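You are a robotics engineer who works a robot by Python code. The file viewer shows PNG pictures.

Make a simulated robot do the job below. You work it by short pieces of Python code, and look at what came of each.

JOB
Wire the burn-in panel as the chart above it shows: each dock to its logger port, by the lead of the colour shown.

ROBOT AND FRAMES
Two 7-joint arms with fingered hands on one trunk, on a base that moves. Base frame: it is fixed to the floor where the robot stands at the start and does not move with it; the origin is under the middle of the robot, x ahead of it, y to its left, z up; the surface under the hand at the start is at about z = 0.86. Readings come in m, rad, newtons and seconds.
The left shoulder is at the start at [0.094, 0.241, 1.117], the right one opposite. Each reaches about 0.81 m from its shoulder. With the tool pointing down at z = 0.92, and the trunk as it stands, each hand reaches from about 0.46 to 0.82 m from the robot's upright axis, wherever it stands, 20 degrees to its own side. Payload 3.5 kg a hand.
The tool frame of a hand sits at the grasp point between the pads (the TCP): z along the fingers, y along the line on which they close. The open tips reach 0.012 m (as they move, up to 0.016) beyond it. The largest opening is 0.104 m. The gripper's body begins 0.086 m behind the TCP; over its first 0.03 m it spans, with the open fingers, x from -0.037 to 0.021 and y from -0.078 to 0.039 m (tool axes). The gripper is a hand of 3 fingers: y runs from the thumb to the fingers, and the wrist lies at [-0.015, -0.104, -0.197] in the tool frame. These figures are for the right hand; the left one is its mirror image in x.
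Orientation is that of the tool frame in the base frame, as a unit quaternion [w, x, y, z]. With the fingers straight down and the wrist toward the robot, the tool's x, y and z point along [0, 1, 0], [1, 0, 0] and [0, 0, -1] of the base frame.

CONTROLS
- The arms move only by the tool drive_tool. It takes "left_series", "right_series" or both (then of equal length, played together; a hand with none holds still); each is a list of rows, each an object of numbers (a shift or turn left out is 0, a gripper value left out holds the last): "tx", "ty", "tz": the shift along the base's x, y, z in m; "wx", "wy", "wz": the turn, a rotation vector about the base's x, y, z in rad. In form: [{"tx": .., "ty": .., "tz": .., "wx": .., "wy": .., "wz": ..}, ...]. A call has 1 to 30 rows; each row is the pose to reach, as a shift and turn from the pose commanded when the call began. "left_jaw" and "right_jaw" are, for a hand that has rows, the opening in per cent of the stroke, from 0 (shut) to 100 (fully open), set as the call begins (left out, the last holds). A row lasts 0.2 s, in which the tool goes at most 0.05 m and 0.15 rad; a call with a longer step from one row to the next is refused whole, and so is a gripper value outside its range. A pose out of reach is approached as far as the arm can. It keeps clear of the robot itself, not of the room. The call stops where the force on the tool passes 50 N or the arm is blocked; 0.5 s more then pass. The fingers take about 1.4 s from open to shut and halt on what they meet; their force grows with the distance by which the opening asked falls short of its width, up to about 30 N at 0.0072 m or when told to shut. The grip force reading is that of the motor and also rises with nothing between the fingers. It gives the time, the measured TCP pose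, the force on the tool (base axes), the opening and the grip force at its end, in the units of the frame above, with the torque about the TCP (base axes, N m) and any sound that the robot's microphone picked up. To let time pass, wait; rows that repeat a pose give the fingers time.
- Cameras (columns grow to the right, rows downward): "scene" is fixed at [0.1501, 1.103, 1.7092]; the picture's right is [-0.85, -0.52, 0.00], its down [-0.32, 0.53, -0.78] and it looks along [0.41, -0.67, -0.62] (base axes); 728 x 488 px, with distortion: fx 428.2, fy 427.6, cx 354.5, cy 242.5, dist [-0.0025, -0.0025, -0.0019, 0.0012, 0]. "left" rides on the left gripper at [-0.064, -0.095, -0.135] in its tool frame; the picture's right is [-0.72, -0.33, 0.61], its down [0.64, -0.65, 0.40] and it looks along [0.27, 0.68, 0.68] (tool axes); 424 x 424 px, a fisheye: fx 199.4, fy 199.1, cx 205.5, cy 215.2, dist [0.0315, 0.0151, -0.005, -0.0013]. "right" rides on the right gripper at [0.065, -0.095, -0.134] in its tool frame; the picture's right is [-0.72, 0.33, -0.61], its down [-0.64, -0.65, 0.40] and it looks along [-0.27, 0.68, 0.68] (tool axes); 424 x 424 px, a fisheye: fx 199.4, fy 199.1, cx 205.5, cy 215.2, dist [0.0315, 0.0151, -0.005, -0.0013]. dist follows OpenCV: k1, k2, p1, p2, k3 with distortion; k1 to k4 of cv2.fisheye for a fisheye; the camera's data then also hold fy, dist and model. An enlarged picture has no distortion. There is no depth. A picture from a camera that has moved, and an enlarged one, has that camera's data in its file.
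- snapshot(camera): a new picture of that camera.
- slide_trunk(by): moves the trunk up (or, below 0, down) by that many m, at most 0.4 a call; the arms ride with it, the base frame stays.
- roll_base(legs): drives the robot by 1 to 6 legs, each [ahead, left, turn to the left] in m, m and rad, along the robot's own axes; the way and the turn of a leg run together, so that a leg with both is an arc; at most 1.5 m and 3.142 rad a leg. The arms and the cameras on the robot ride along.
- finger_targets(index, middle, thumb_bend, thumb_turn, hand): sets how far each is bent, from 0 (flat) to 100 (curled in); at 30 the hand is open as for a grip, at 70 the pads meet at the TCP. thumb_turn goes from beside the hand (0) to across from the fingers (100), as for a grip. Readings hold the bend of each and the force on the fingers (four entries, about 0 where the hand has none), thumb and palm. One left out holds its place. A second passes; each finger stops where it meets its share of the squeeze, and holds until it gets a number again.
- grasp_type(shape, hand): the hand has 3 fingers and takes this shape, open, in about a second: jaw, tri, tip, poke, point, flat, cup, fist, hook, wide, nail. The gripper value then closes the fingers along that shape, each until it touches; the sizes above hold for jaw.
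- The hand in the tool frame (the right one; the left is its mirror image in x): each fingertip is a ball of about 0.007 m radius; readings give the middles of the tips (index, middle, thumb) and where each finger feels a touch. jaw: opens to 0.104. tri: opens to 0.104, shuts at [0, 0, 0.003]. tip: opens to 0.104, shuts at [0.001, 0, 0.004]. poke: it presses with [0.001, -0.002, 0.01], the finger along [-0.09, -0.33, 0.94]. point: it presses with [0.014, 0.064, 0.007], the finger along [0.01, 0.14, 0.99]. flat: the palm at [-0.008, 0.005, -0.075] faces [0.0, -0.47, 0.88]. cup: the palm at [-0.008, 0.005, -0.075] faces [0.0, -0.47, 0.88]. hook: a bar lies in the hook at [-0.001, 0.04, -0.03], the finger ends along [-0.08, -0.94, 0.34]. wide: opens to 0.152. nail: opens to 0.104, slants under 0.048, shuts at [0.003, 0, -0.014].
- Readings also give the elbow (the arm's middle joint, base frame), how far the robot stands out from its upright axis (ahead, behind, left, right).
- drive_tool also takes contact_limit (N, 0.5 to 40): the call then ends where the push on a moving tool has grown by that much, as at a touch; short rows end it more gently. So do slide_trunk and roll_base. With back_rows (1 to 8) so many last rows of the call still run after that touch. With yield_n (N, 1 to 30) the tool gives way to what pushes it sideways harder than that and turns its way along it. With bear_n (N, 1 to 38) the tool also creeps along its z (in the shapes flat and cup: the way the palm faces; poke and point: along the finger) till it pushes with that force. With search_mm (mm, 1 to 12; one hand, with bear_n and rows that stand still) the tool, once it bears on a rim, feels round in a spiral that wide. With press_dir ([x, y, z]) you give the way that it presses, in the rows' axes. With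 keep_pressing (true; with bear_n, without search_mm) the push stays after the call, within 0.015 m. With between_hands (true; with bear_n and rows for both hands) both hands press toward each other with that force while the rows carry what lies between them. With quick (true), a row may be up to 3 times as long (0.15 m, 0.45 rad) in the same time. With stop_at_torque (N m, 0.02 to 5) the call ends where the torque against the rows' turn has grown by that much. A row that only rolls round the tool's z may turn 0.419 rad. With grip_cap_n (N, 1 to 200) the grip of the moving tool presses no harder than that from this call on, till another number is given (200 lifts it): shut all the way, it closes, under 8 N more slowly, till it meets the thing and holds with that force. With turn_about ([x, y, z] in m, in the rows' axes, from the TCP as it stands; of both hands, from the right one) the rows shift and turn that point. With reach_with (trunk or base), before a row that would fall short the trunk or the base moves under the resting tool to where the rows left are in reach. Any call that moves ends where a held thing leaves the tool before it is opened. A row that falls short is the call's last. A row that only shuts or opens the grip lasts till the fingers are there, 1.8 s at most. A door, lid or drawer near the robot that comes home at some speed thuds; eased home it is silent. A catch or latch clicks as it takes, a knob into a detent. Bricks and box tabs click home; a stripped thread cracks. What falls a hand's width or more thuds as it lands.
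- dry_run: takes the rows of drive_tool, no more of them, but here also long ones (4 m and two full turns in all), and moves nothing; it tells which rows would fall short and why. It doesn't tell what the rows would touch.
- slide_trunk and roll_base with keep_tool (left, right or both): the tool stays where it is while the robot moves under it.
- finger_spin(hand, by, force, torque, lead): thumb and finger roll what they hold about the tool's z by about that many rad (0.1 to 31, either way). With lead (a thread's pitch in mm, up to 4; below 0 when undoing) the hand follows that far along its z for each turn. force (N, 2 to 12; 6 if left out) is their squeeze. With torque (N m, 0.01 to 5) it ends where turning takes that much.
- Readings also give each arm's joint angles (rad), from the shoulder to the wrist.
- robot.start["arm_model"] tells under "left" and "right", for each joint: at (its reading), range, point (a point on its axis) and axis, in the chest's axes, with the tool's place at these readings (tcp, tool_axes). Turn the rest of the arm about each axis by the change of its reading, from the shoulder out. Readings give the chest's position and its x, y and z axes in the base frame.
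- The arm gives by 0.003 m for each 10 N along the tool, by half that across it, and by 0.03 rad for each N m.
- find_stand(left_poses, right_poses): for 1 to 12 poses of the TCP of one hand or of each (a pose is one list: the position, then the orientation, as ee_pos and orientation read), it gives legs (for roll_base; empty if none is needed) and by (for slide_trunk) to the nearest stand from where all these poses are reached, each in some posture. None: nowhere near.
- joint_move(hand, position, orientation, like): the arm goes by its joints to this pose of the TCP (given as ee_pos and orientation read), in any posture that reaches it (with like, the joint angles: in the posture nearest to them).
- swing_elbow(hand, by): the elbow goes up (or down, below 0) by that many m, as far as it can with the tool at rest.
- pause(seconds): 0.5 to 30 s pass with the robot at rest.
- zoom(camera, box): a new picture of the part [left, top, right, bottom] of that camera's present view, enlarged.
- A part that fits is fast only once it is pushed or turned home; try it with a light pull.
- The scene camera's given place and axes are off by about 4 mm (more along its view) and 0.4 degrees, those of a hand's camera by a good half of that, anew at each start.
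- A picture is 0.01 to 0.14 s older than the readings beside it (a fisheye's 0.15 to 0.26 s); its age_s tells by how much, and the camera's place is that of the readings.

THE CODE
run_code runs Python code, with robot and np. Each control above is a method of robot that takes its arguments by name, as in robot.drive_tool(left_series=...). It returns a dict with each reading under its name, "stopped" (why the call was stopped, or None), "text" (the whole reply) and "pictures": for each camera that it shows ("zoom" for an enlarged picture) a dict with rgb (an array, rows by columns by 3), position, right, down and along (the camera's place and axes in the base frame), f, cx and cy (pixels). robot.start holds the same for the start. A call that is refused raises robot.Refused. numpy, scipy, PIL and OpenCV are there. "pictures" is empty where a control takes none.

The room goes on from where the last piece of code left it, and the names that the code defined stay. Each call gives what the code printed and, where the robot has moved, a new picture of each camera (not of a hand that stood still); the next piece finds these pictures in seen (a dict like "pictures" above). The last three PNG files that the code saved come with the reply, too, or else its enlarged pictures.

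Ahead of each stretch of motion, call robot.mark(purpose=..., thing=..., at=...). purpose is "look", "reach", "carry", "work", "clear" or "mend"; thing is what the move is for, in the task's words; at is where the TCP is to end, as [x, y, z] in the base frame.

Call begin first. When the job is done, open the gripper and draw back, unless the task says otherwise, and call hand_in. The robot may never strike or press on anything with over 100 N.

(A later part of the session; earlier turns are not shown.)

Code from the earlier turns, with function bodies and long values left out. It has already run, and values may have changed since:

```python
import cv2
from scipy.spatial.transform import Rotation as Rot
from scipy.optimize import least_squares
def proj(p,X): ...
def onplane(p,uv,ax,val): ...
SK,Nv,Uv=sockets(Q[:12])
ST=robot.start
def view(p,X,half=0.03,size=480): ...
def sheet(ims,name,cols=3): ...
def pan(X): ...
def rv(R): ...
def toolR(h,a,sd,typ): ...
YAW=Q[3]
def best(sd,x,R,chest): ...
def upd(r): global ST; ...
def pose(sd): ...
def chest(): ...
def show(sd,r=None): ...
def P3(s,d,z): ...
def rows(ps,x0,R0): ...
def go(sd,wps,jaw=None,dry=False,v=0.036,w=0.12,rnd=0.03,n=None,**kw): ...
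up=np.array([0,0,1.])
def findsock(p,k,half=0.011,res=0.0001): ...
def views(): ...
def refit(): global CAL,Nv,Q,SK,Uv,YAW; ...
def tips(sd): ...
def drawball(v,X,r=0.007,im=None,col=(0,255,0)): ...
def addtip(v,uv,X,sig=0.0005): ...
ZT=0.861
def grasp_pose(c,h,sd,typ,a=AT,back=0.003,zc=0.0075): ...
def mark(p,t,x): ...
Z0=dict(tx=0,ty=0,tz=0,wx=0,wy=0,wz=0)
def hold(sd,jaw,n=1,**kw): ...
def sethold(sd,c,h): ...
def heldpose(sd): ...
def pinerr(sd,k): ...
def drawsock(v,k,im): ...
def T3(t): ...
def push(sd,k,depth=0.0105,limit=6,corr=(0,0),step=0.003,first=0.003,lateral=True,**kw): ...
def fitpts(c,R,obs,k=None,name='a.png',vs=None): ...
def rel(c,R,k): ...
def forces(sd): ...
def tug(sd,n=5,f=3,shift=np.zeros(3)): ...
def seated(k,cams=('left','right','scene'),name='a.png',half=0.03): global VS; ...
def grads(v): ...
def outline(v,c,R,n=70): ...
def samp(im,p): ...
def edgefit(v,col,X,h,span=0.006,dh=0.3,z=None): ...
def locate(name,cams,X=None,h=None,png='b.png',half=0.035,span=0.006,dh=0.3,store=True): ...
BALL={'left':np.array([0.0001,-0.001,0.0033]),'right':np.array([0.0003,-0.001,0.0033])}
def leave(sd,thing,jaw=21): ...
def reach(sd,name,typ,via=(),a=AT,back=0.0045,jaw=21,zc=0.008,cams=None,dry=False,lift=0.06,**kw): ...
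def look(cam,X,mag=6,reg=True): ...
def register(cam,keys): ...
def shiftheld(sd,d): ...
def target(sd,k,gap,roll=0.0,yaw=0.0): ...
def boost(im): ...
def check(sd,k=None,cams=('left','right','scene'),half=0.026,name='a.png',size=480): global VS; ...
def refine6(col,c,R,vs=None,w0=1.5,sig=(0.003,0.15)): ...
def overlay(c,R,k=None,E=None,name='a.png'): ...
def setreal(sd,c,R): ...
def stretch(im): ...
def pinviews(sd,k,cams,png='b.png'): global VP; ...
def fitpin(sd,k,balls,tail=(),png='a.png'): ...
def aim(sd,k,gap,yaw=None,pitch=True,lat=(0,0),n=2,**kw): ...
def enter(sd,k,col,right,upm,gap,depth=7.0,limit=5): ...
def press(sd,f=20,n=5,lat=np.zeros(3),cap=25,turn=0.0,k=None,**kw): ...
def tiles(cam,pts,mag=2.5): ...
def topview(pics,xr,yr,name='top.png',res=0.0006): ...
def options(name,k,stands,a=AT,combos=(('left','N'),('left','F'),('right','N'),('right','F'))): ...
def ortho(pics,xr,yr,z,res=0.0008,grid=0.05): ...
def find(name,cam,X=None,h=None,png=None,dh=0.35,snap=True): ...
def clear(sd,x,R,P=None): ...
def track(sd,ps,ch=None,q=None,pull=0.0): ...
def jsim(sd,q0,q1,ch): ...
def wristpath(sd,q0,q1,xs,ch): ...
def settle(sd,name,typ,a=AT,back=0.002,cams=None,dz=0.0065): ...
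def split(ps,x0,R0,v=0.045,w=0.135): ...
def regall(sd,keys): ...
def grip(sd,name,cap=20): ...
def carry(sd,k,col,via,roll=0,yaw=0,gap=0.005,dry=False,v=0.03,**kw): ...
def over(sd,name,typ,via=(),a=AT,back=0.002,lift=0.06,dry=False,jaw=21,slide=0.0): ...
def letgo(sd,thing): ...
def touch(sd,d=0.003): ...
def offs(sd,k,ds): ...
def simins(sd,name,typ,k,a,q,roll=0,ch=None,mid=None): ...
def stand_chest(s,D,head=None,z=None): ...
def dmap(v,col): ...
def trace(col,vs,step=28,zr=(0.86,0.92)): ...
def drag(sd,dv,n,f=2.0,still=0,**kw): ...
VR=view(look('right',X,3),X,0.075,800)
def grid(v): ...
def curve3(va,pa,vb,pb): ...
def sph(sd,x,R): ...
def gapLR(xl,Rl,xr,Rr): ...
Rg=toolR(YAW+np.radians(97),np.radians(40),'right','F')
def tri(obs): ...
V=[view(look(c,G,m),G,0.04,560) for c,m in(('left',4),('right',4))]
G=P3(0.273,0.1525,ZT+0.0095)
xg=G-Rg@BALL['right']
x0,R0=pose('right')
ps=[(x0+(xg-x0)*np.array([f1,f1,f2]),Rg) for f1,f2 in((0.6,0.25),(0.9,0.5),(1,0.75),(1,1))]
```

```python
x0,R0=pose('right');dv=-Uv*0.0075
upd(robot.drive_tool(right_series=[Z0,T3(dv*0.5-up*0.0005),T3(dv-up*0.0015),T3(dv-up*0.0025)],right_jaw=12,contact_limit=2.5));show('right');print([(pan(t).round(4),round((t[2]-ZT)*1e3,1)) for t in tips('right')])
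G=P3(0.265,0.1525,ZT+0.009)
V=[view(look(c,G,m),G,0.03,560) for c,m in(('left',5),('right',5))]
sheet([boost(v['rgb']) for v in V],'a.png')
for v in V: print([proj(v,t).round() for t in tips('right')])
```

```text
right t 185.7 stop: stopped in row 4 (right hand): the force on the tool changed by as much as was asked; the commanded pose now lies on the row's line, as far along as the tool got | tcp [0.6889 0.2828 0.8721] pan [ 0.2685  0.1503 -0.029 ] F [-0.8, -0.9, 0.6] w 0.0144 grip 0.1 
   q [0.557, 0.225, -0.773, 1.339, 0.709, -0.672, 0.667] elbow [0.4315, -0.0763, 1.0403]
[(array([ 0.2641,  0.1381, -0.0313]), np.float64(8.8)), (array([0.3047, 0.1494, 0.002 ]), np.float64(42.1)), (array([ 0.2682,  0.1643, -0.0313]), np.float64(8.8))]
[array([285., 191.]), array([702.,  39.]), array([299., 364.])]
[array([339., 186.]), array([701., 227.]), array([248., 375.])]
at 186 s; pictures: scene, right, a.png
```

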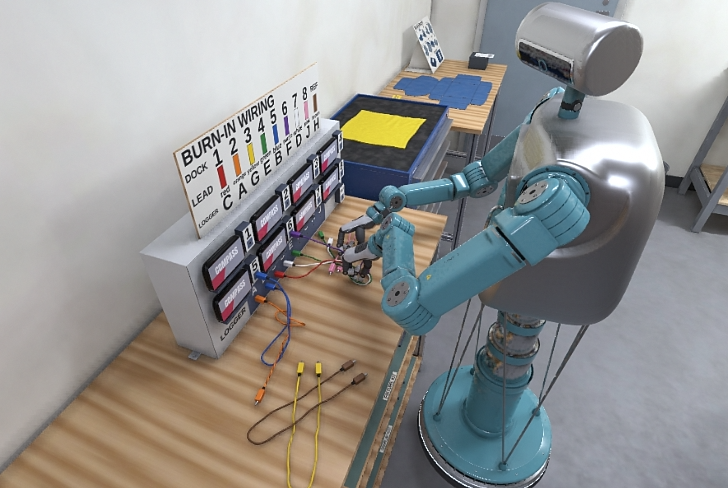

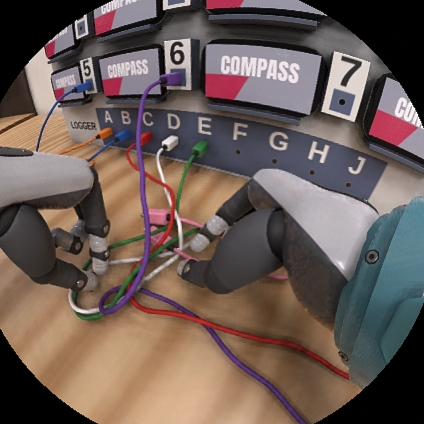

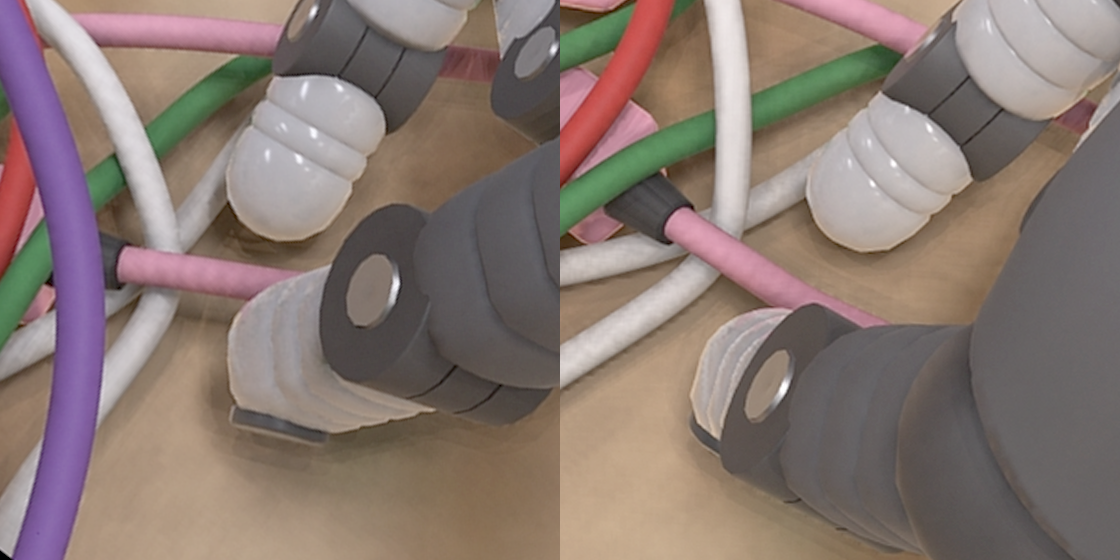

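```python
hold('right',0,grip_cap_n=7)
V=[view(look(c,G,m),G,0.03,560) for c,m in(('left',5),('right',5))]
sheet([boost(v['rgb']) for v in V],'a.png');print({k:v for k,v in ST.items() if k.startswith('right_') and 'touch' in k})
```

```text
right t 187.6 stop: None | tcp [0.6885 0.2839 0.8737] pan [ 0.2673  0.1505 -0.0274] F [-0.4, 0.2, 1.4] w 0.0002 grip 6.9 
   q [0.557, 0.227, -0.773, 1.342, 0.71, -0.674, 0.668] elbow [0.4315, -0.0763, 1.0403]
   fingers [0.1, 0.1, 0.1, 0.0, 1.4, 0.0] [[0.0008, 0.0065, 0.0054], [-0.0088, -0.0035, -0.0472], [0.0004, -0.0084, 0.0041]]
{'right_touch': [None, None, [-0.0065, -0.0111, 0.0117]]}
at 188 s; pictures: scene, right, left, a.png
```

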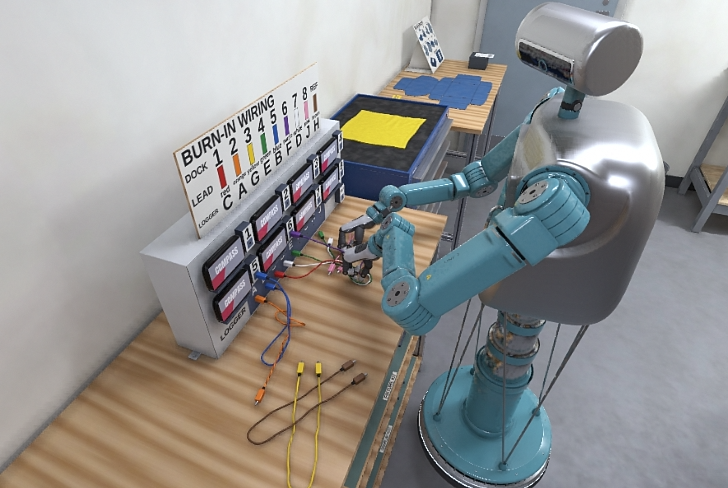

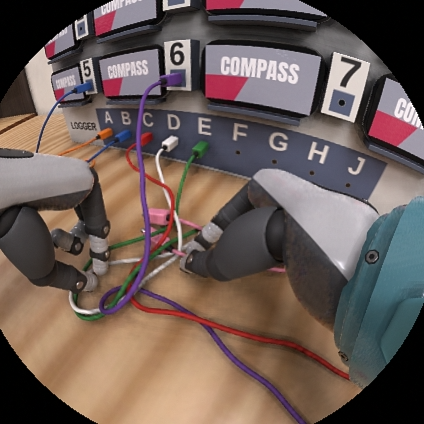

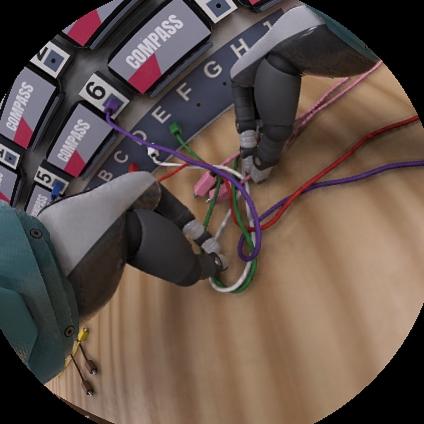

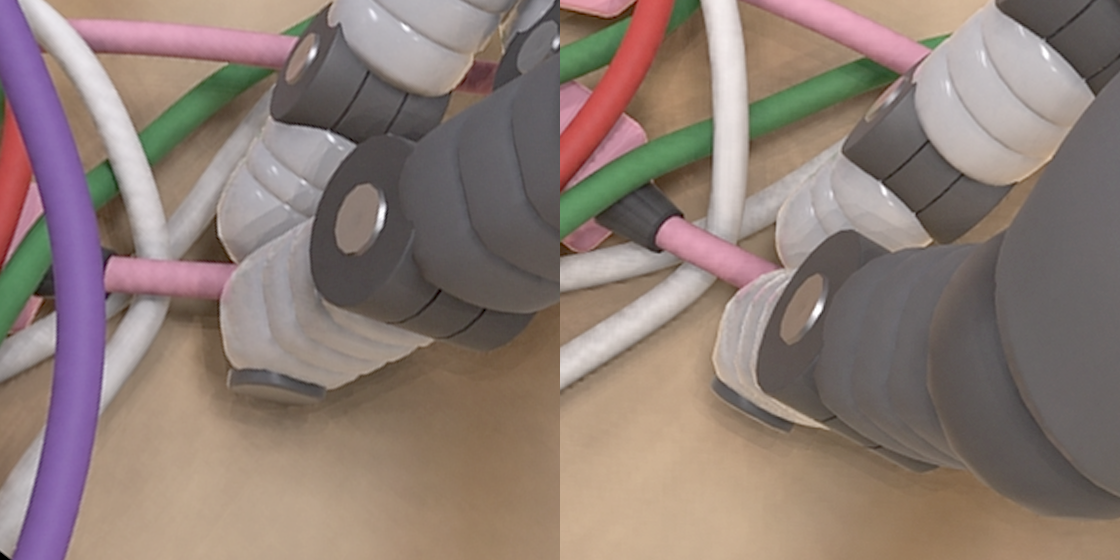

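```python
x0,R0=pose('right');G=P3(0.272,0.127,ZT+0.013);xg=G-Rg@BALL['right']
mark('mend','the higher leg of the pink lead',xg)
W=[(x0+up*0.022+Uv*0.004,Rg),(xg+up*0.019+Uv*0.002,Rg)]
go('right',W,jaw=13,v=0.015)
V=[view(look(c,G,m),G,0.04,560) for c,m in(('scene',6),('left',4),('right',4))]
ims=[]
for v in V:
    im=boost(v['rgb']).copy()
    for h,col in((0.010,(0,0,255)),(0.015,(0,255,0)),(0.020,(255,0,0))):
        for s in(0.255,0.265,0.275,0.285,0.295): cv2.circle(im,tuple(int(a) for a in proj(v,P3(s,0.127,ZT+h))),2,col,-1)
    ims.append(im)
sheet(ims,'a.png')
```

```text
right t 189.3 stop: None | tcp [0.7153 0.2798 0.8941] pan [ 0.2761  0.1249 -0.007 ] F [-0.5, -0.1, -1.6] w 0.0136 grip 0.1 
   q [0.627, 0.223, -0.756, 1.299, 0.766, -0.707, 0.641] elbow [0.4476, -0.0741, 1.0507]
at 192 s; pictures: scene, right, a.png
```

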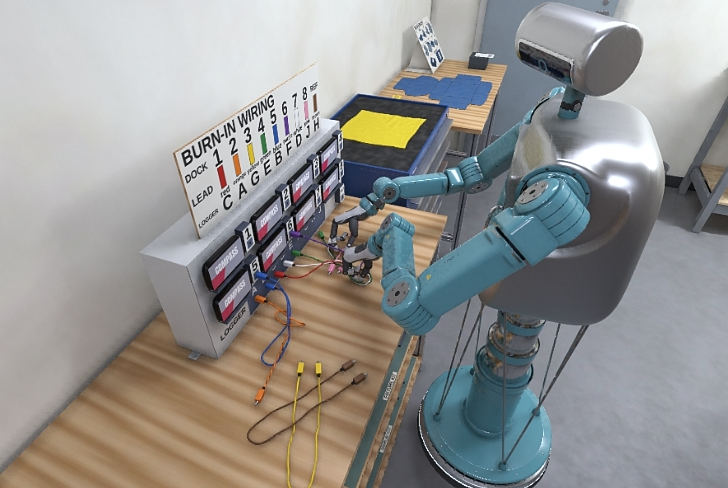

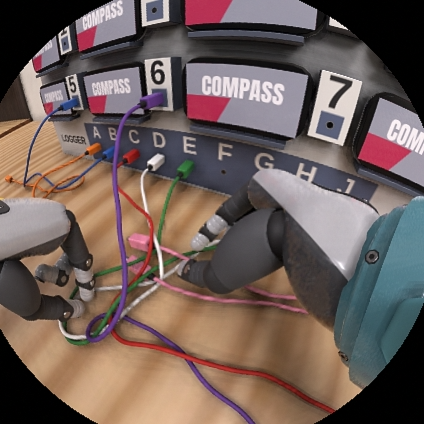

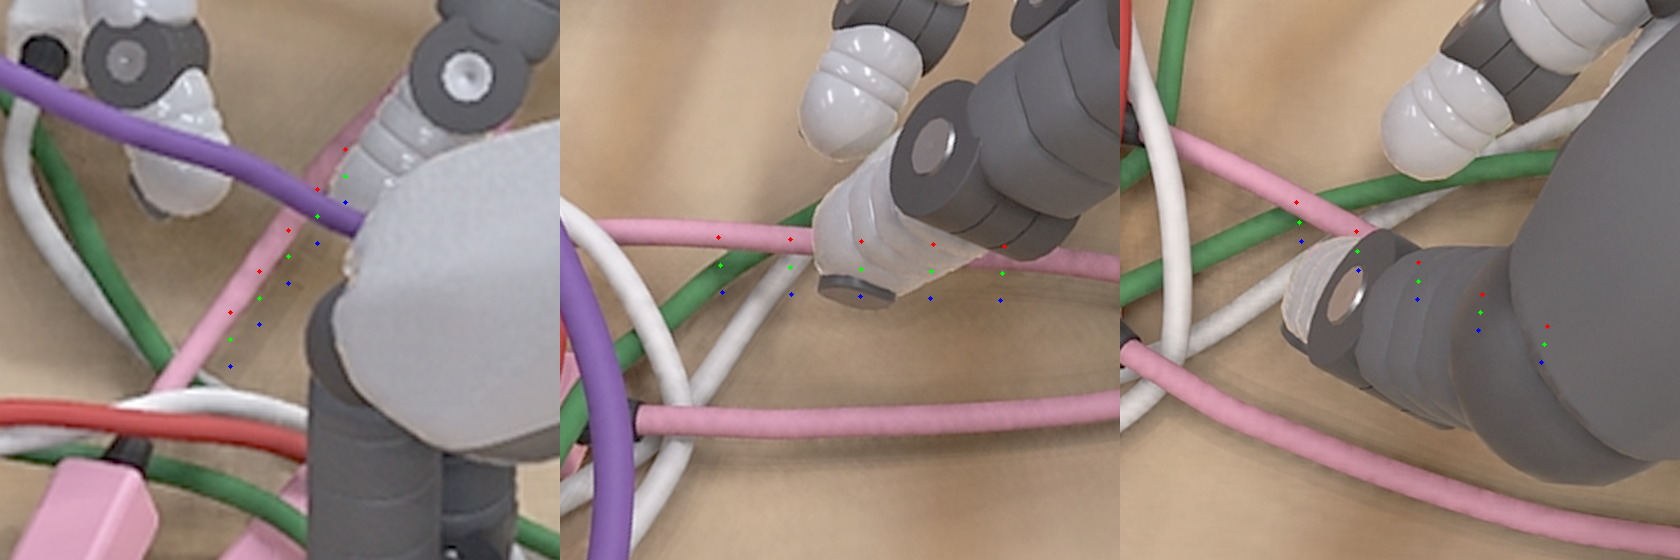

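```python
x0,R0=pose('right');G=P3(0.27,0.127,ZT+0.018);xg=G-Rg@BALL['right']
ps=[(x0+(xg-x0)*np.array([f1,f1,f2]),Rg) for f1,f2 in((0.7,0.4),(1,0.8),(1,1))]
upd(robot.drive_tool(right_series=rows(ps,x0,R0)));show('right');print([(pan(t).round(4),round((t[2]-ZT)*1e3,1)) for t in tips('right')])
V0=[boost(view(look(c,G,m),G,0.03,460)['rgb']) for c,m in(('scene',6),('left',5),('right',5))]
hold('right',0,grip_cap_n=7)
V1=[boost(view(look(c,G,m),G,0.03,460)['rgb']) for c,m in(('scene',6),('left',5),('right',5))]
sheet(V0+V1,'a.png');print(ST['right_touch'])
```

```text
right t 193.0 stop: None | tcp [0.7122 0.2838 0.8814] pan [ 0.2716  0.1272 -0.0197] F [-0.2, -0.8, -0.4] w 0.0136 grip 0.1 
   q [0.63, 0.204, -0.768, 1.244, 0.789, -0.679, 0.604] elbow [0.4503, -0.0669, 1.0526]
[(array([ 0.2671,  0.114 , -0.0222]), np.float64(17.9)), (array([0.308 , 0.1268, 0.0113]), np.float64(51.4)), (array([ 0.2711,  0.1414, -0.0215]), np.float64(18.6))]
right t 195.0 stop: None | tcp [0.7124 0.2836 0.8815] pan [ 0.2718  0.1271 -0.0196] F [0.7, -0.4, -0.2] w 0.0 grip 3.3 
   q [0.63, 0.204, -0.768, 1.244, 0.787, -0.681, 0.606] elbow [0.4503, -0.0669, 1.0526]
   fingers [0.0, 0.1, 0.0, 0.0, 0.1, 0.0] [[0.0022, 0.0041, 0.0034], [-0.0079, -0.0044, -0.047], [0.0004, -0.0062, 0.0038]]
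[None, None, [-0.0065, -0.0111, 0.0117]]
at 195 s; pictures: scene, right, a.png
```

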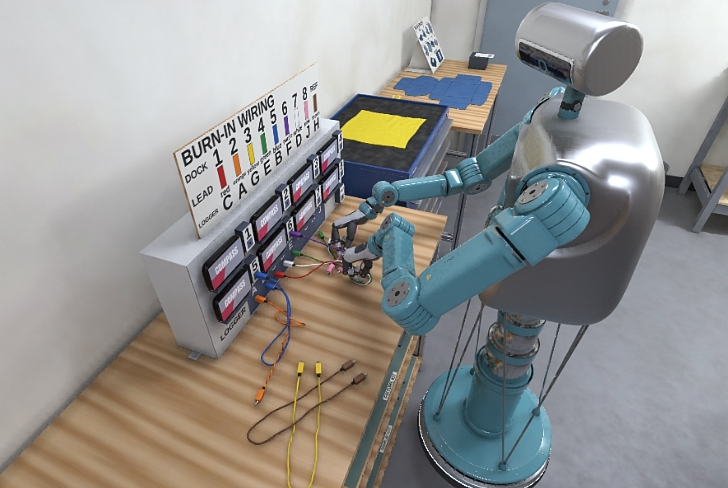

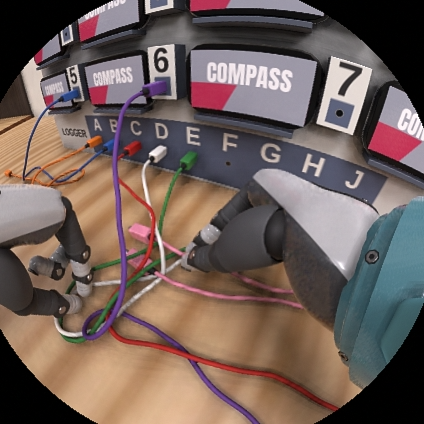

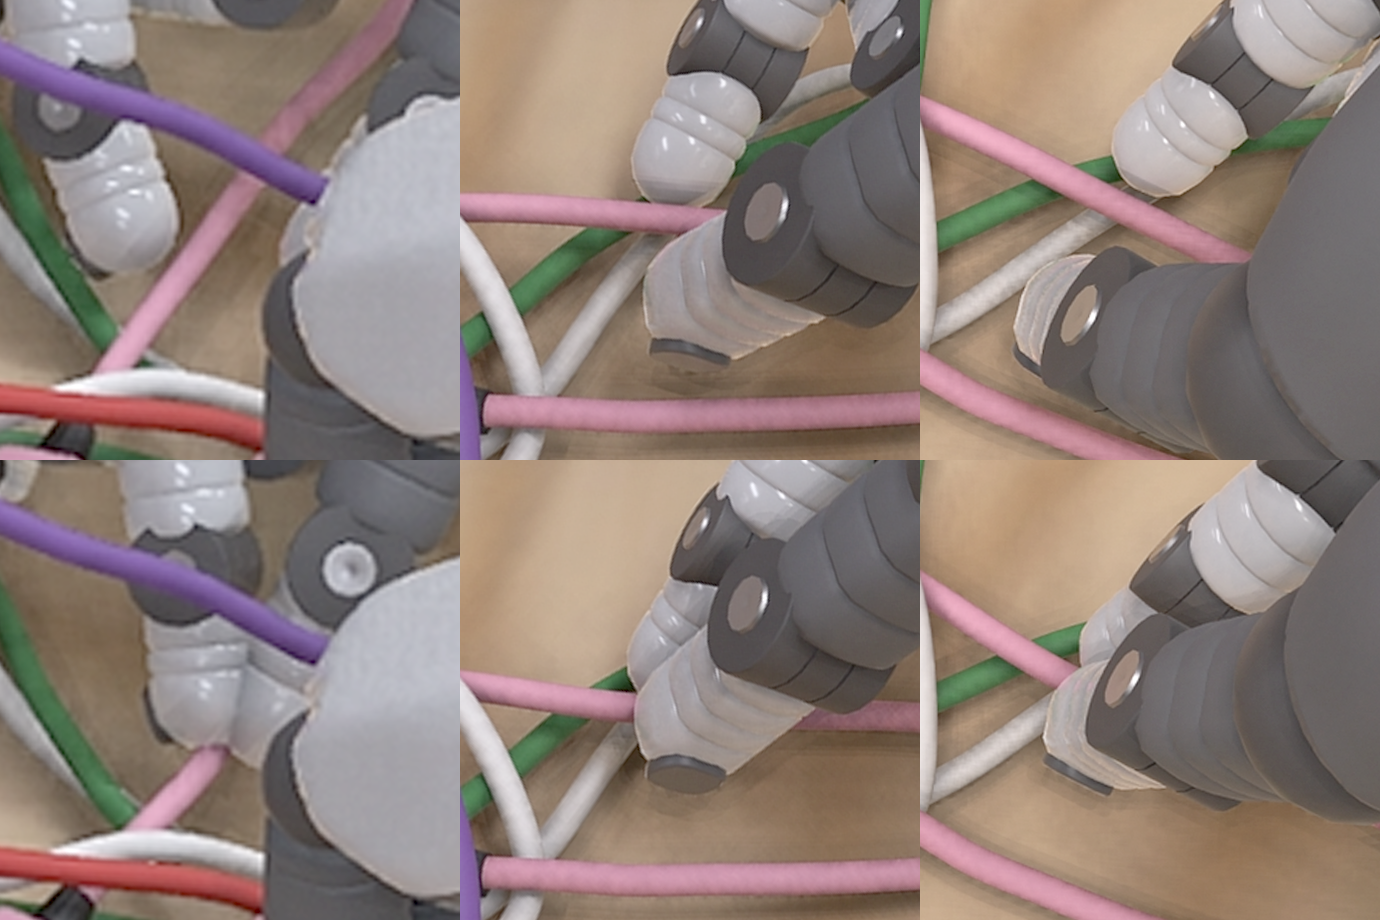

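```python
xl,Rl=pose('left');G=P3(0.278,0.127,ZT+0.0105)
for a in(0,10,20):
    for yw in(0,10,20):
      R_=toolR(YAW+np.radians(90+yw),np.radians(a),'right','F');x_=G-R_@BALL['right'];b=best('right',x_,R_,chest())
      print(a,yw,gapLR(xl,Rl,x_,R_),None if b is None else (round(b[0],2),b[1].round(2)),np.round(clear('right',x_,R_),3))
```

```text
0 0 (np.float64(-0.019), (np.int64(8), np.int64(10))) (np.float64(0.4), array([ 0.79,  0.  , -1.01,  1.21,  0.07, -1.25,  0.99])) [0.073 0.023]
0 10 (np.float64(-0.015), (np.int64(8), np.int64(10))) (np.float64(0.46), array([ 0.8 ,  0.06, -1.03,  1.24,  0.18, -1.16,  0.83])) [0.073 0.023]
0 20 (np.float64(0.0), (np.int64(8), np.int64(10))) (np.float64(0.5), array([ 0.82,  0.1 , -1.05,  1.25,  0.31, -1.07,  0.64])) [0.075 0.023]
10 0 (np.float64(0.0), (np.int64(8), np.int64(10))) (np.float64(0.48), array([ 0.74,  0.08, -0.96,  1.29,  0.16, -1.13,  1.01])) [0.073 0.022]
10 10 (np.float64(0.012), (np.int64(8), np.int64(10))) (np.float64(0.53), array([ 0.77,  0.13, -0.98,  1.28,  0.31, -1.03,  0.82])) [0.072 0.022]
10 20 (np.float64(0.028), (np.int64(8), np.int64(10))) (np.float64(0.56), array([ 0.81,  0.16, -1.  ,  1.25,  0.49, -0.95,  0.6 ])) [0.071 0.022]
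20 0 (np.float64(0.024), (np.int64(8), np.int64(10))) (np.float64(0.55), array([ 0.68,  0.15, -0.89,  1.34,  0.26, -0.98,  1.  ])) [0.073 0.019]
20 10 (np.float64(0.039), (np.int64(8), np.int64(10))) (np.float64(0.58), array([ 0.73,  0.18, -0.93,  1.29,  0.47, -0.9 ,  0.77])) [0.07  0.019]
20 20 (np.float64(0.047), (np.int64(10), np.int64(10))) (np.float64(0.6), array([ 0.79,  0.2 , -0.95,  1.21,  0.7 , -0.84,  0.5 ])) [0.068 0.019]
at 195 s; pictures: none, as the robot has not moved
```

```python
Rg=toolR(YAW+np.radians(98),np.radians(20),'right','F');G=P3(0.276,0.1255,ZT+0.0105);xg=G-Rg@BALL['right'];x0,R0=pose('right');w=rv(Rg@R0.T)
ps=[(x0,R0)]+[(x0+(xg-x0)*np.array([f1,f1,f2]),Rot.from_rotvec(w*f1).as_matrix()@R0) for f1,f2 in((0.3,0),(0.65,0.1),(0.9,0.4),(1,0.8),(1,1))]
upd(robot.drive_tool(right_series=rows(ps,x0,R0),right_jaw=13));show('right');print([(pan(t).round(4),round((t[2]-ZT)*1e3,1)) for t in tips('right')])
sheet([boost(view(look(c,G+up*0.005,m),G+up*0.005,0.035,560)['rgb']) for c,m in(('scene',6),('left',5),('right',5))],'a.png')
```

```text
right t 197.5 stop: None | tcp [0.7168 0.2789 0.8747] pan [ 0.2772  0.1235 -0.0264] F [-0.1, -0.9, -0.7] w 0.0125 grip 0.1 
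   q [0.693, 0.141, -0.848, 1.286, 0.396, -0.925, 0.763] elbow [0.4593, -0.0472, 1.0594]
[(array([ 0.2737,  0.11  , -0.0304]), np.float64(9.8)), (array([0.3016, 0.1243, 0.0162]), np.float64(56.3)), (array([ 0.279 ,  0.1379, -0.029 ]), np.float64(11.1))]
at 197 s; pictures: scene, right, a.png
```

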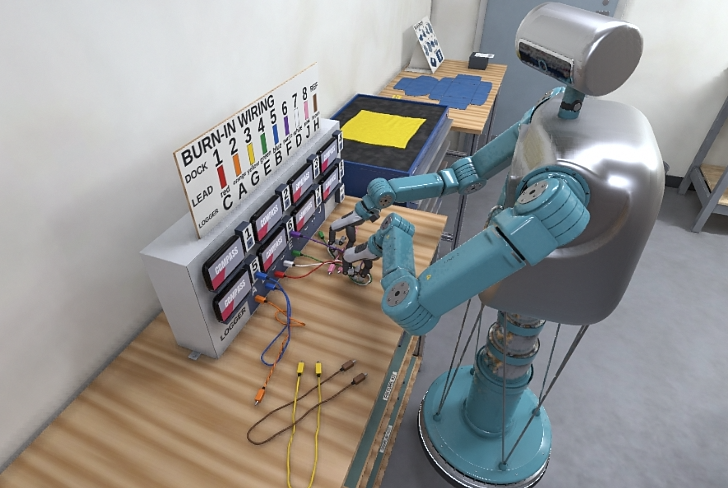

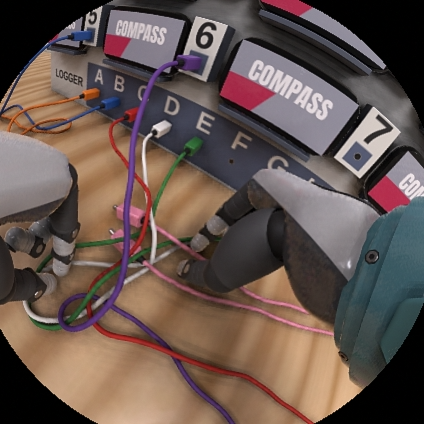

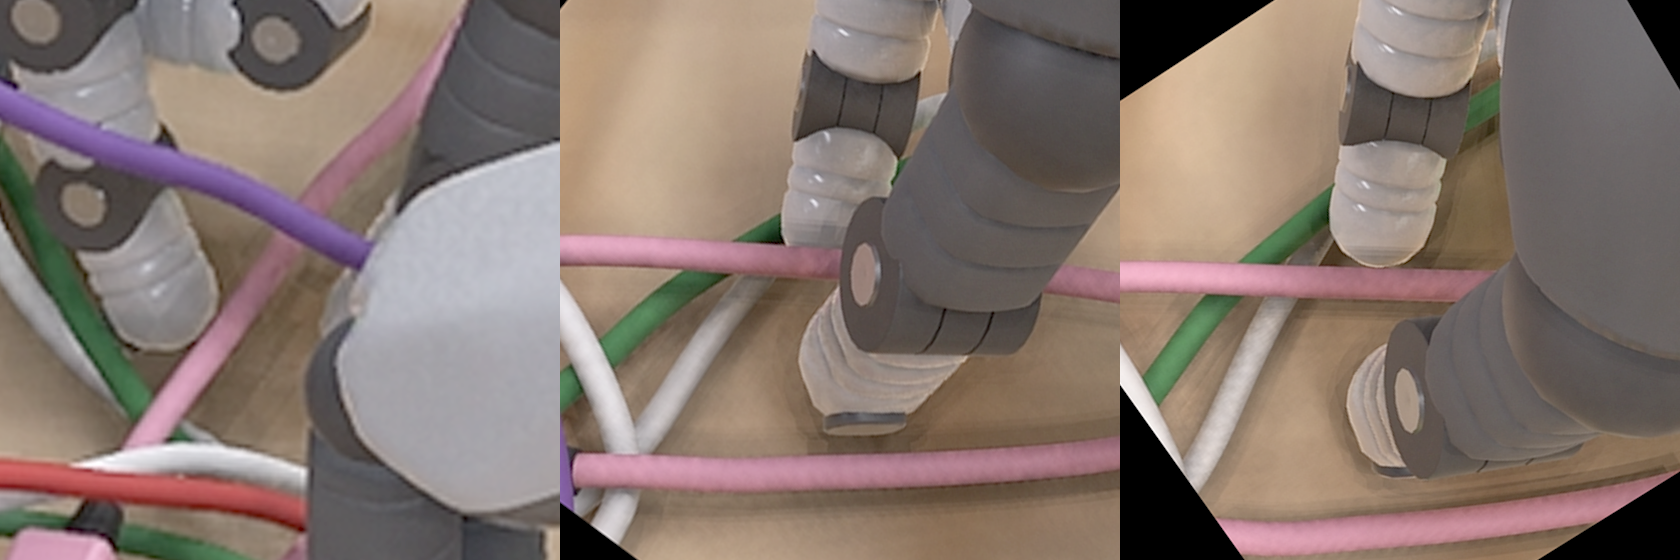

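```python
hold('right',0,grip_cap_n=20);print(ST['right_touch'])
sheet([boost(view(look(c,G+up*0.005,m),G+up*0.005,0.035,560)['rgb']) for c,m in(('scene',6),('left',5),('right',5))],'a.png')
```

```text
right t 198.6 stop: None | tcp [0.7168 0.2788 0.8746] pan [ 0.2773  0.1236 -0.0265] F [-0.2, -0.2, 0.2] w 0.0001 grip 18.2 
   q [0.693, 0.141, -0.848, 1.286, 0.398, -0.925, 0.763] elbow [0.4593, -0.0472, 1.0594]
   fingers [0.0, 0.0, 0.1, 0.0, 0.1, 0.1] [[0.0015, 0.0055, 0.005], [-0.008, -0.004, -0.0483], [0.0, -0.0062, 0.0042]]
[None, None, [-0.0065, -0.0111, 0.0117]]
at 199 s; pictures: scene, right, a.png
```

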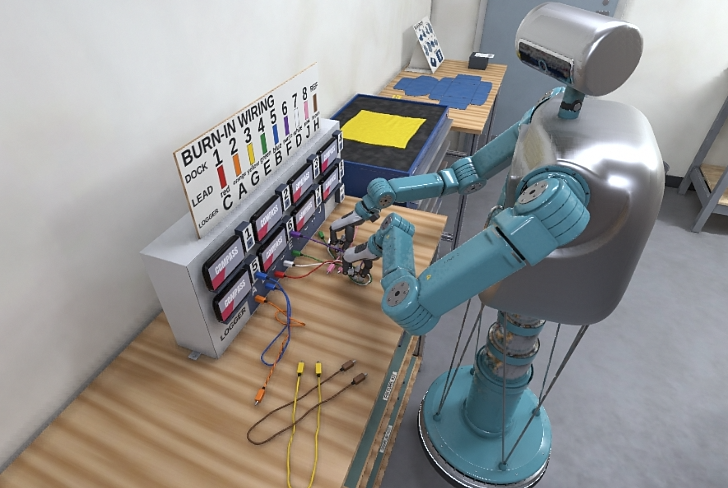

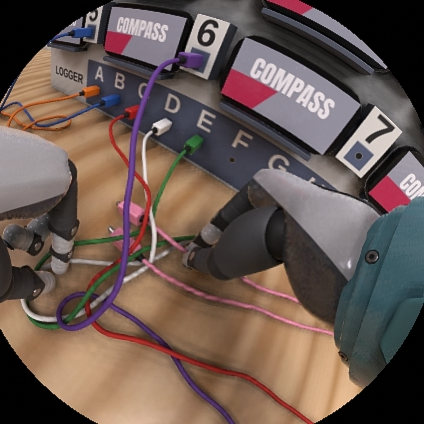

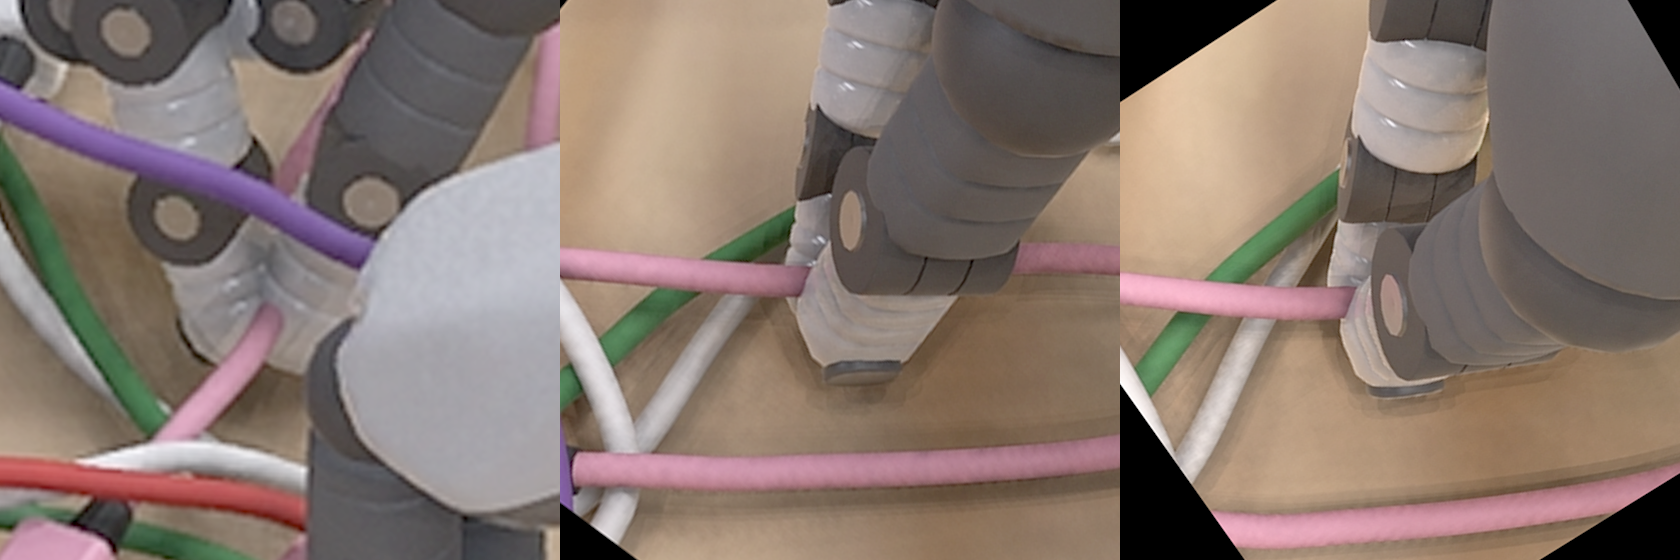

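```python
x0,R0=pose('right');dv=Uv*0.05+up*0.003
mark('work','draw the pink plug out from between the other leads',x0+dv)
upd(robot.drive_tool(right_series=[T3(dv*f) for f in(0.2,0.4,0.6,0.8,1)],contact_limit=7));show('right');forces('right');forces('left')
X=P3(0.26,0.13,ZT+0.012)
sheet([boost(view(look(c,X,m),X,0.07,560)['rgb']) for c,m in(('scene',5),('left',2.5),('right',2.5))],'a.png')
```

```text
right t 201.5 stop: None | tcp [0.7241 0.2314 0.8787] pan [ 0.3253  0.1247 -0.0224] F [0.2, 6.7, -0.4] w 0.0001 grip 19.9 
   q [0.661, 0.264, -0.81, 1.382, 0.49, -0.923, 0.702] elbow [0.457, -0.0851, 1.0592]
   force right -6.6 out -1.4 up -0.4 [0.1, 0.0, 0.0, 0.1, 0.0, 0.0] [0.0023, 0.0026, 0.0039] [-0.0004, -0.004, 0.0028]
   force right 1.7 out -2.3 up 1.5 [0.0, 0.0, 0.0, 0.0, 0.0, 0.1] [-0.0016, 0.0085, 0.0039] [-0.0002, -0.0082, 0.003]
at 202 s; pictures: scene, right, left, a.png
```

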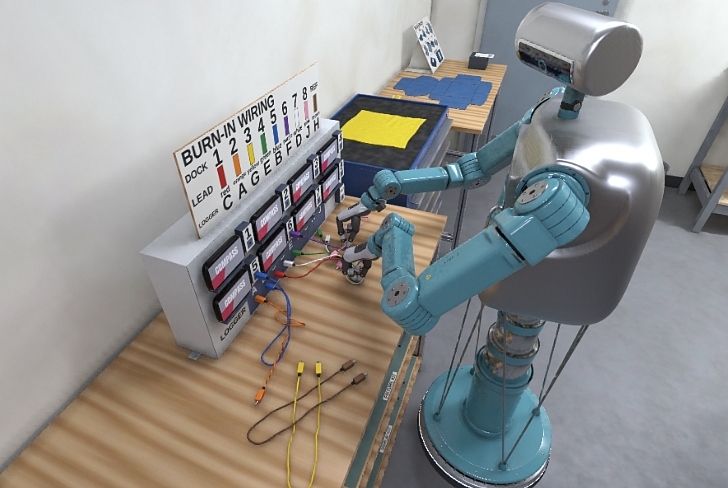

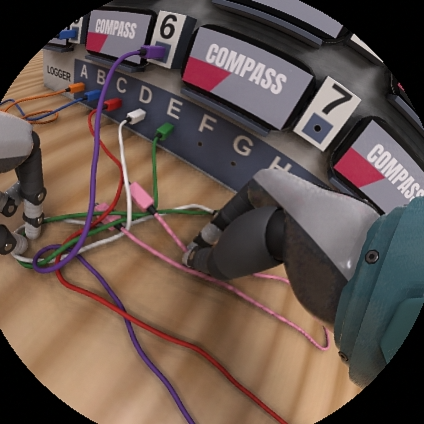

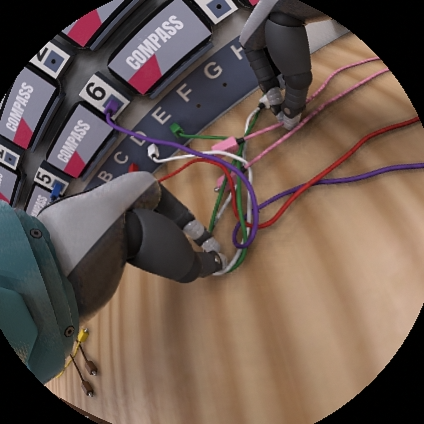

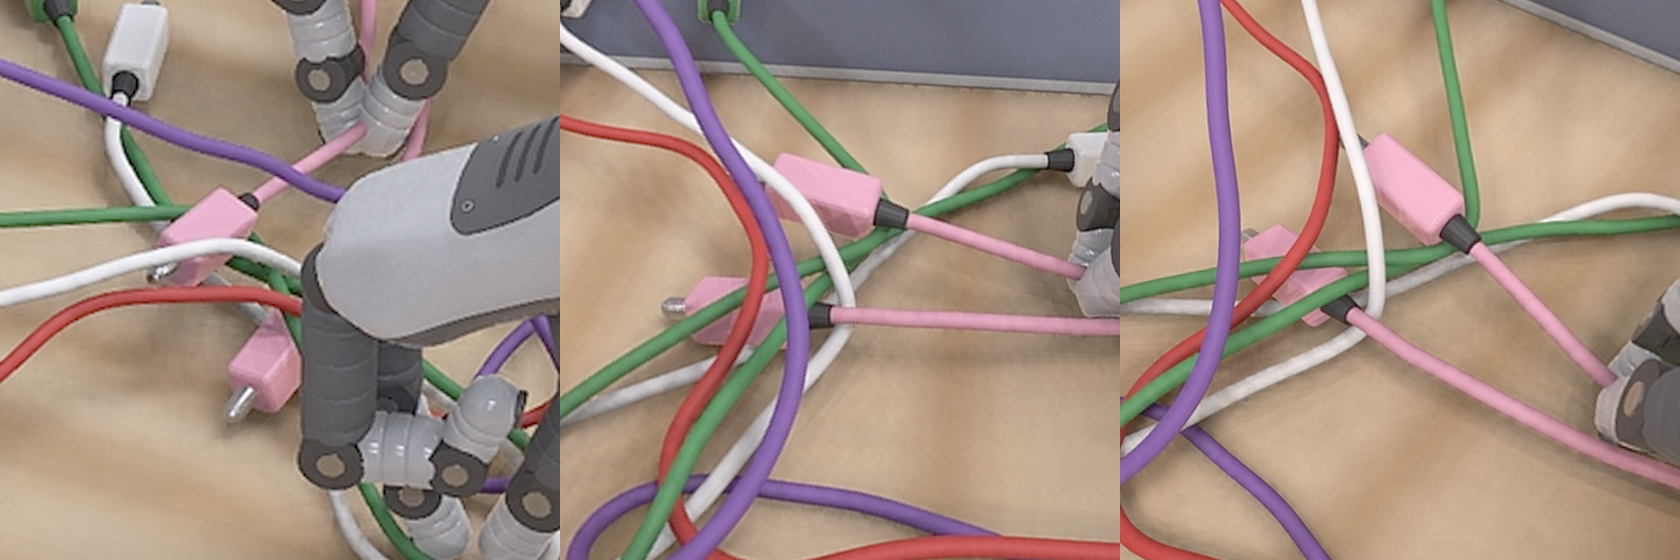

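```python
x0,R0=pose('right')
pts=[-Uv*0.008+up*0.008,-Uv*0.014+up*0.02,-Uv*0.016+up*0.032,-Uv*0.012+up*0.042,-Uv*0.002+up*0.046]
upd(robot.drive_tool(right_series=[T3(p) for p in pts],contact_limit=9));show('right');forces('right');forces('left')
X=P3(0.26,0.13,ZT+0.025)
sheet([boost(view(look(c,X,m),X,0.07,560)['rgb']) for c,m in(('scene',5),('left',2.5),('right',2.5))],'a.png')
```

```text
right t 204.7 stop: None | tcp [0.7237 0.2345 0.9216] pan [0.3221 0.1245 0.0205] F [0.4, 6.9, -2.5] w 0.0001 grip 20.1 
   q [0.71, 0.29, -0.806, 1.497, 0.51, -1.049, 0.749] elbow [0.4652, -0.0891, 1.0713]
   force right -6.7 out -1.6 up -2.5 [0.0, 0.0, 0.1, 0.1, 0.1, 0.1] [0.0023, 0.0026, 0.0039] [-0.0004, -0.004, 0.0028]
   force right 3.7 out -2.5 up 1.8 [0.0, 0.0, 0.0, 0.0, 0.0, 0.0] [-0.0016, 0.0085, 0.0039] [-0.0004, -0.0083, 0.0041]
at 205 s; pictures: scene, right, a.png
```

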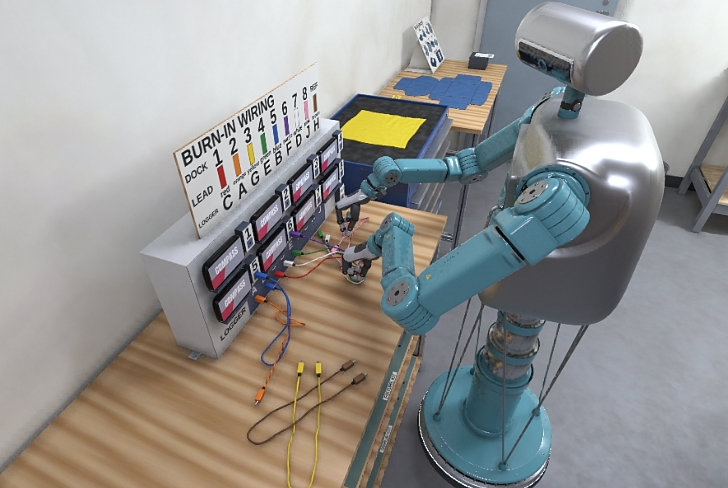

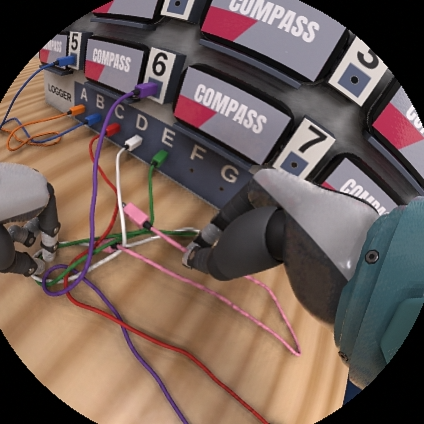

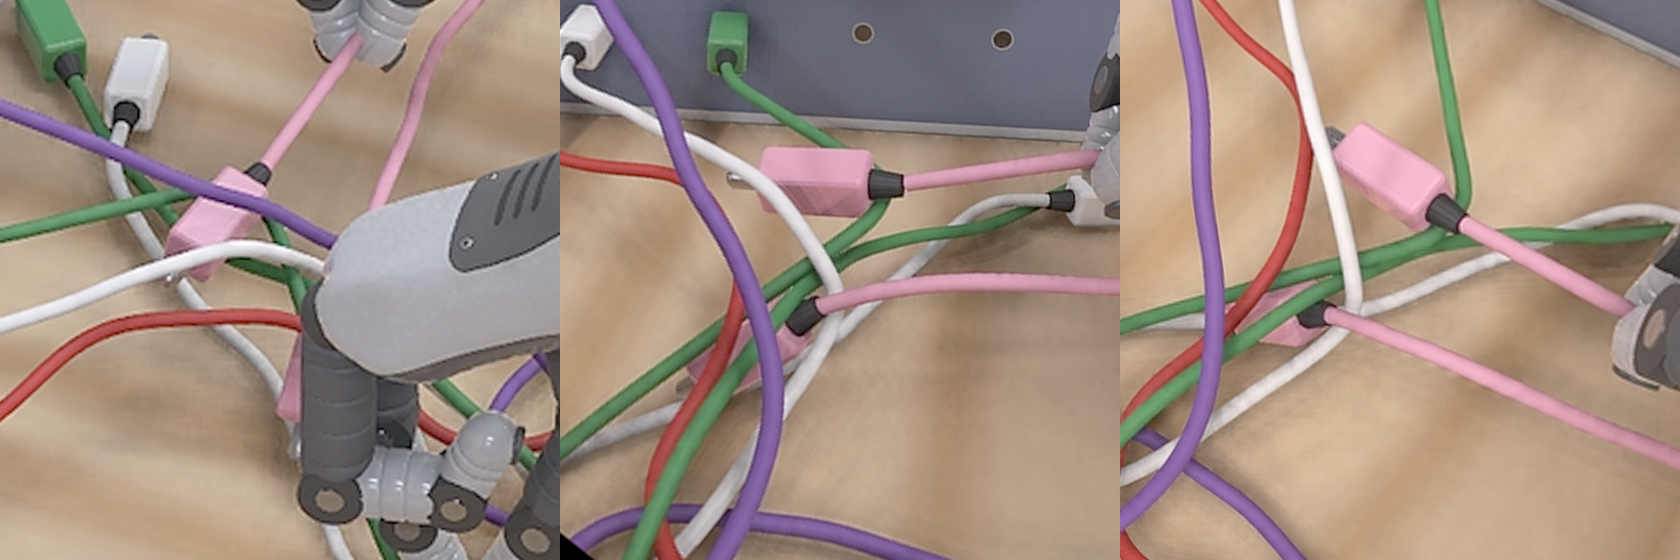

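```python
pts=[-Uv*0.008,-Uv*0.017+up*0.002,-Uv*0.024+up*0.004,-Uv*0.027+up*0.005]
upd(robot.drive_tool(right_series=[T3(p) for p in pts]));show('right');forces('right');forces('left')
X=P3(0.25,0.13,ZT+0.025)
sheet([boost(view(look(c,X,m),X,0.06,560)['rgb']) for c,m in(('scene',6),('left',3),('right',3))],'a.png')
```

```text
right t 206.2 stop: None | tcp [0.7188 0.2574 0.927 ] pan [0.2987 0.1253 0.0259] F [-0.1, -0.2, 0.0] w 0.0001 grip 19.7 
   q [0.73, 0.227, -0.82, 1.471, 0.464, -1.073, 0.78] elbow [0.4705, -0.0709, 1.0718]
   force right 0.2 out 0.1 up 0.0 [0.0, 0.0, 0.1, 0.0, 0.0, 0.1] [0.0023, 0.0026, 0.0039] [-0.0004, -0.004, 0.0028]
   force right 0.5 out 0.2 up 1.7 [0.0, 0.0, 0.0, 0.1, 0.1, 0.0] [-0.0011, 0.0085, 0.0041] [-0.0017, -0.0091, 0.0034]
at 206 s; pictures: scene, right, left, a.png
```

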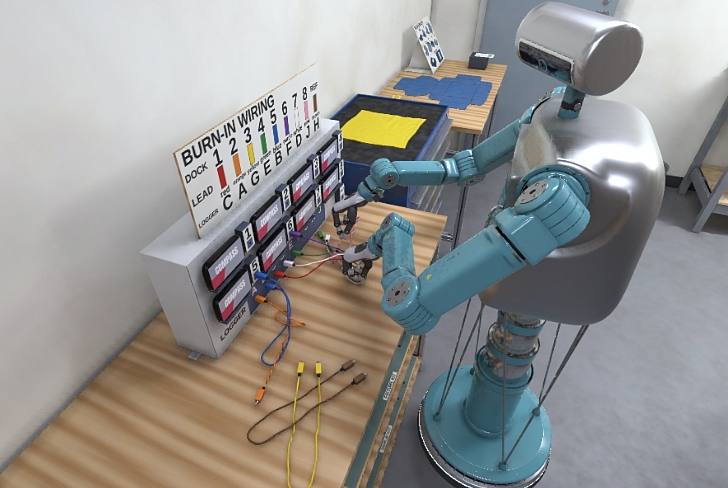

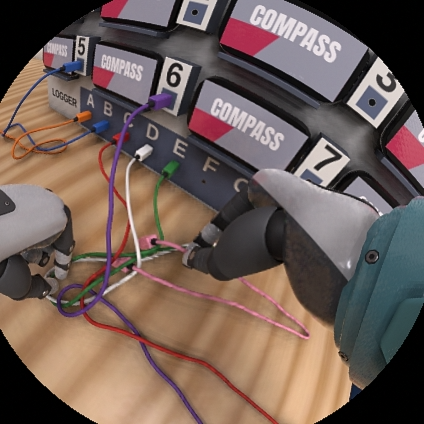

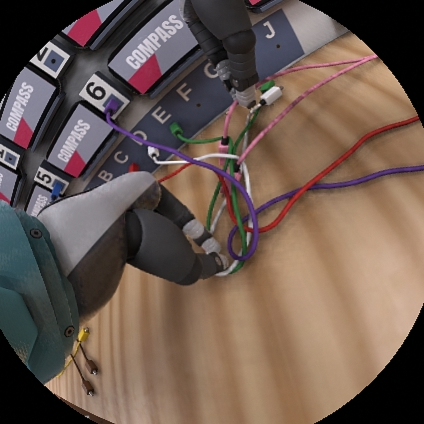

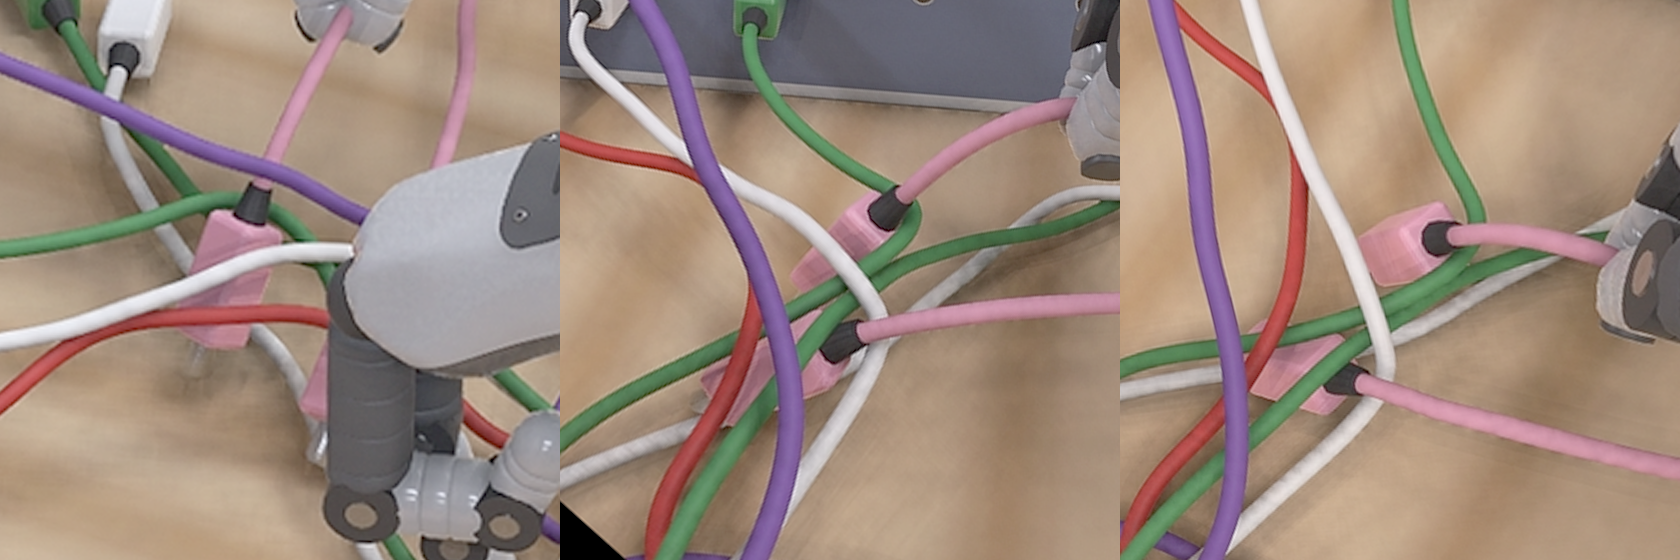

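```python
V=[view(look(c,X,m),X,0.06,560) for c,m in(('scene',6),('left',3),('right',3))]
print('boot end');tri([(V[0],(260,188)),(V[1],(342,197)),(V[2],(332,236))])
print('boot base');tri([(V[0],(250,220)),(V[1],(322,218)),(V[2],(310,240))])
print('green');curve3(V[0],[(120,222),(180,205),(220,199),(280,215),(310,245)],V[2],[(280,0),(290,70),(320,140),(350,200),(356,235),(335,268),(280,305),(220,328),(120,345)])
print('white');curve3(V[0],[(100,310),(180,275),(240,257),(300,250),(345,250)],V[2],[(128,0),(160,110),(200,200),(245,290),(265,360),(255,410),(190,465)])
print(pan(pose('right')[0]))
```

```text
boot end
  s 0.2596 d 0.1220 h 41.0 [  4.9  -1.6 -10.    4.2   9.   -4.2]
boot base
  s 0.2551 d 0.1218 h 35.3 [  5.1  -1.  -11.5   3.4  10.8  -3.6]
green
   (120, 222) s 0.240 d 0.097 h 37.6 mm  (0.5 px)
   (180, 205) s 0.250 d 0.106 h 37.6 mm  (0.5 px)
   (220, 199) s 0.257 d 0.112 h 35.8 mm  (0.5 px)
   (280, 215) s 0.261 d 0.125 h 33.4 mm  (0.9 px)
   (310, 245) s 0.256 d 0.134 h 31.6 mm  (0.7 px)
white
   (100, 310) s 0.207 d 0.109 h 42.7 mm  (0.5 px)
   (180, 275) s 0.219 d 0.121 h 46.9 mm  (0.5 px)
   (240, 257) s 0.230 d 0.130 h 46.3 mm  (0.7 px)
   (300, 250) s 0.243 d 0.138 h 41.8 mm  (0.4 px)
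   (345, 250) s 0.252 d 0.144 h 37.3 mm  (0.7 px)
[0.2987 0.1253 0.0259]
at 206 s; pictures: 1438_zoom.png, 1440_zoom.png, 1442_zoom.png
```

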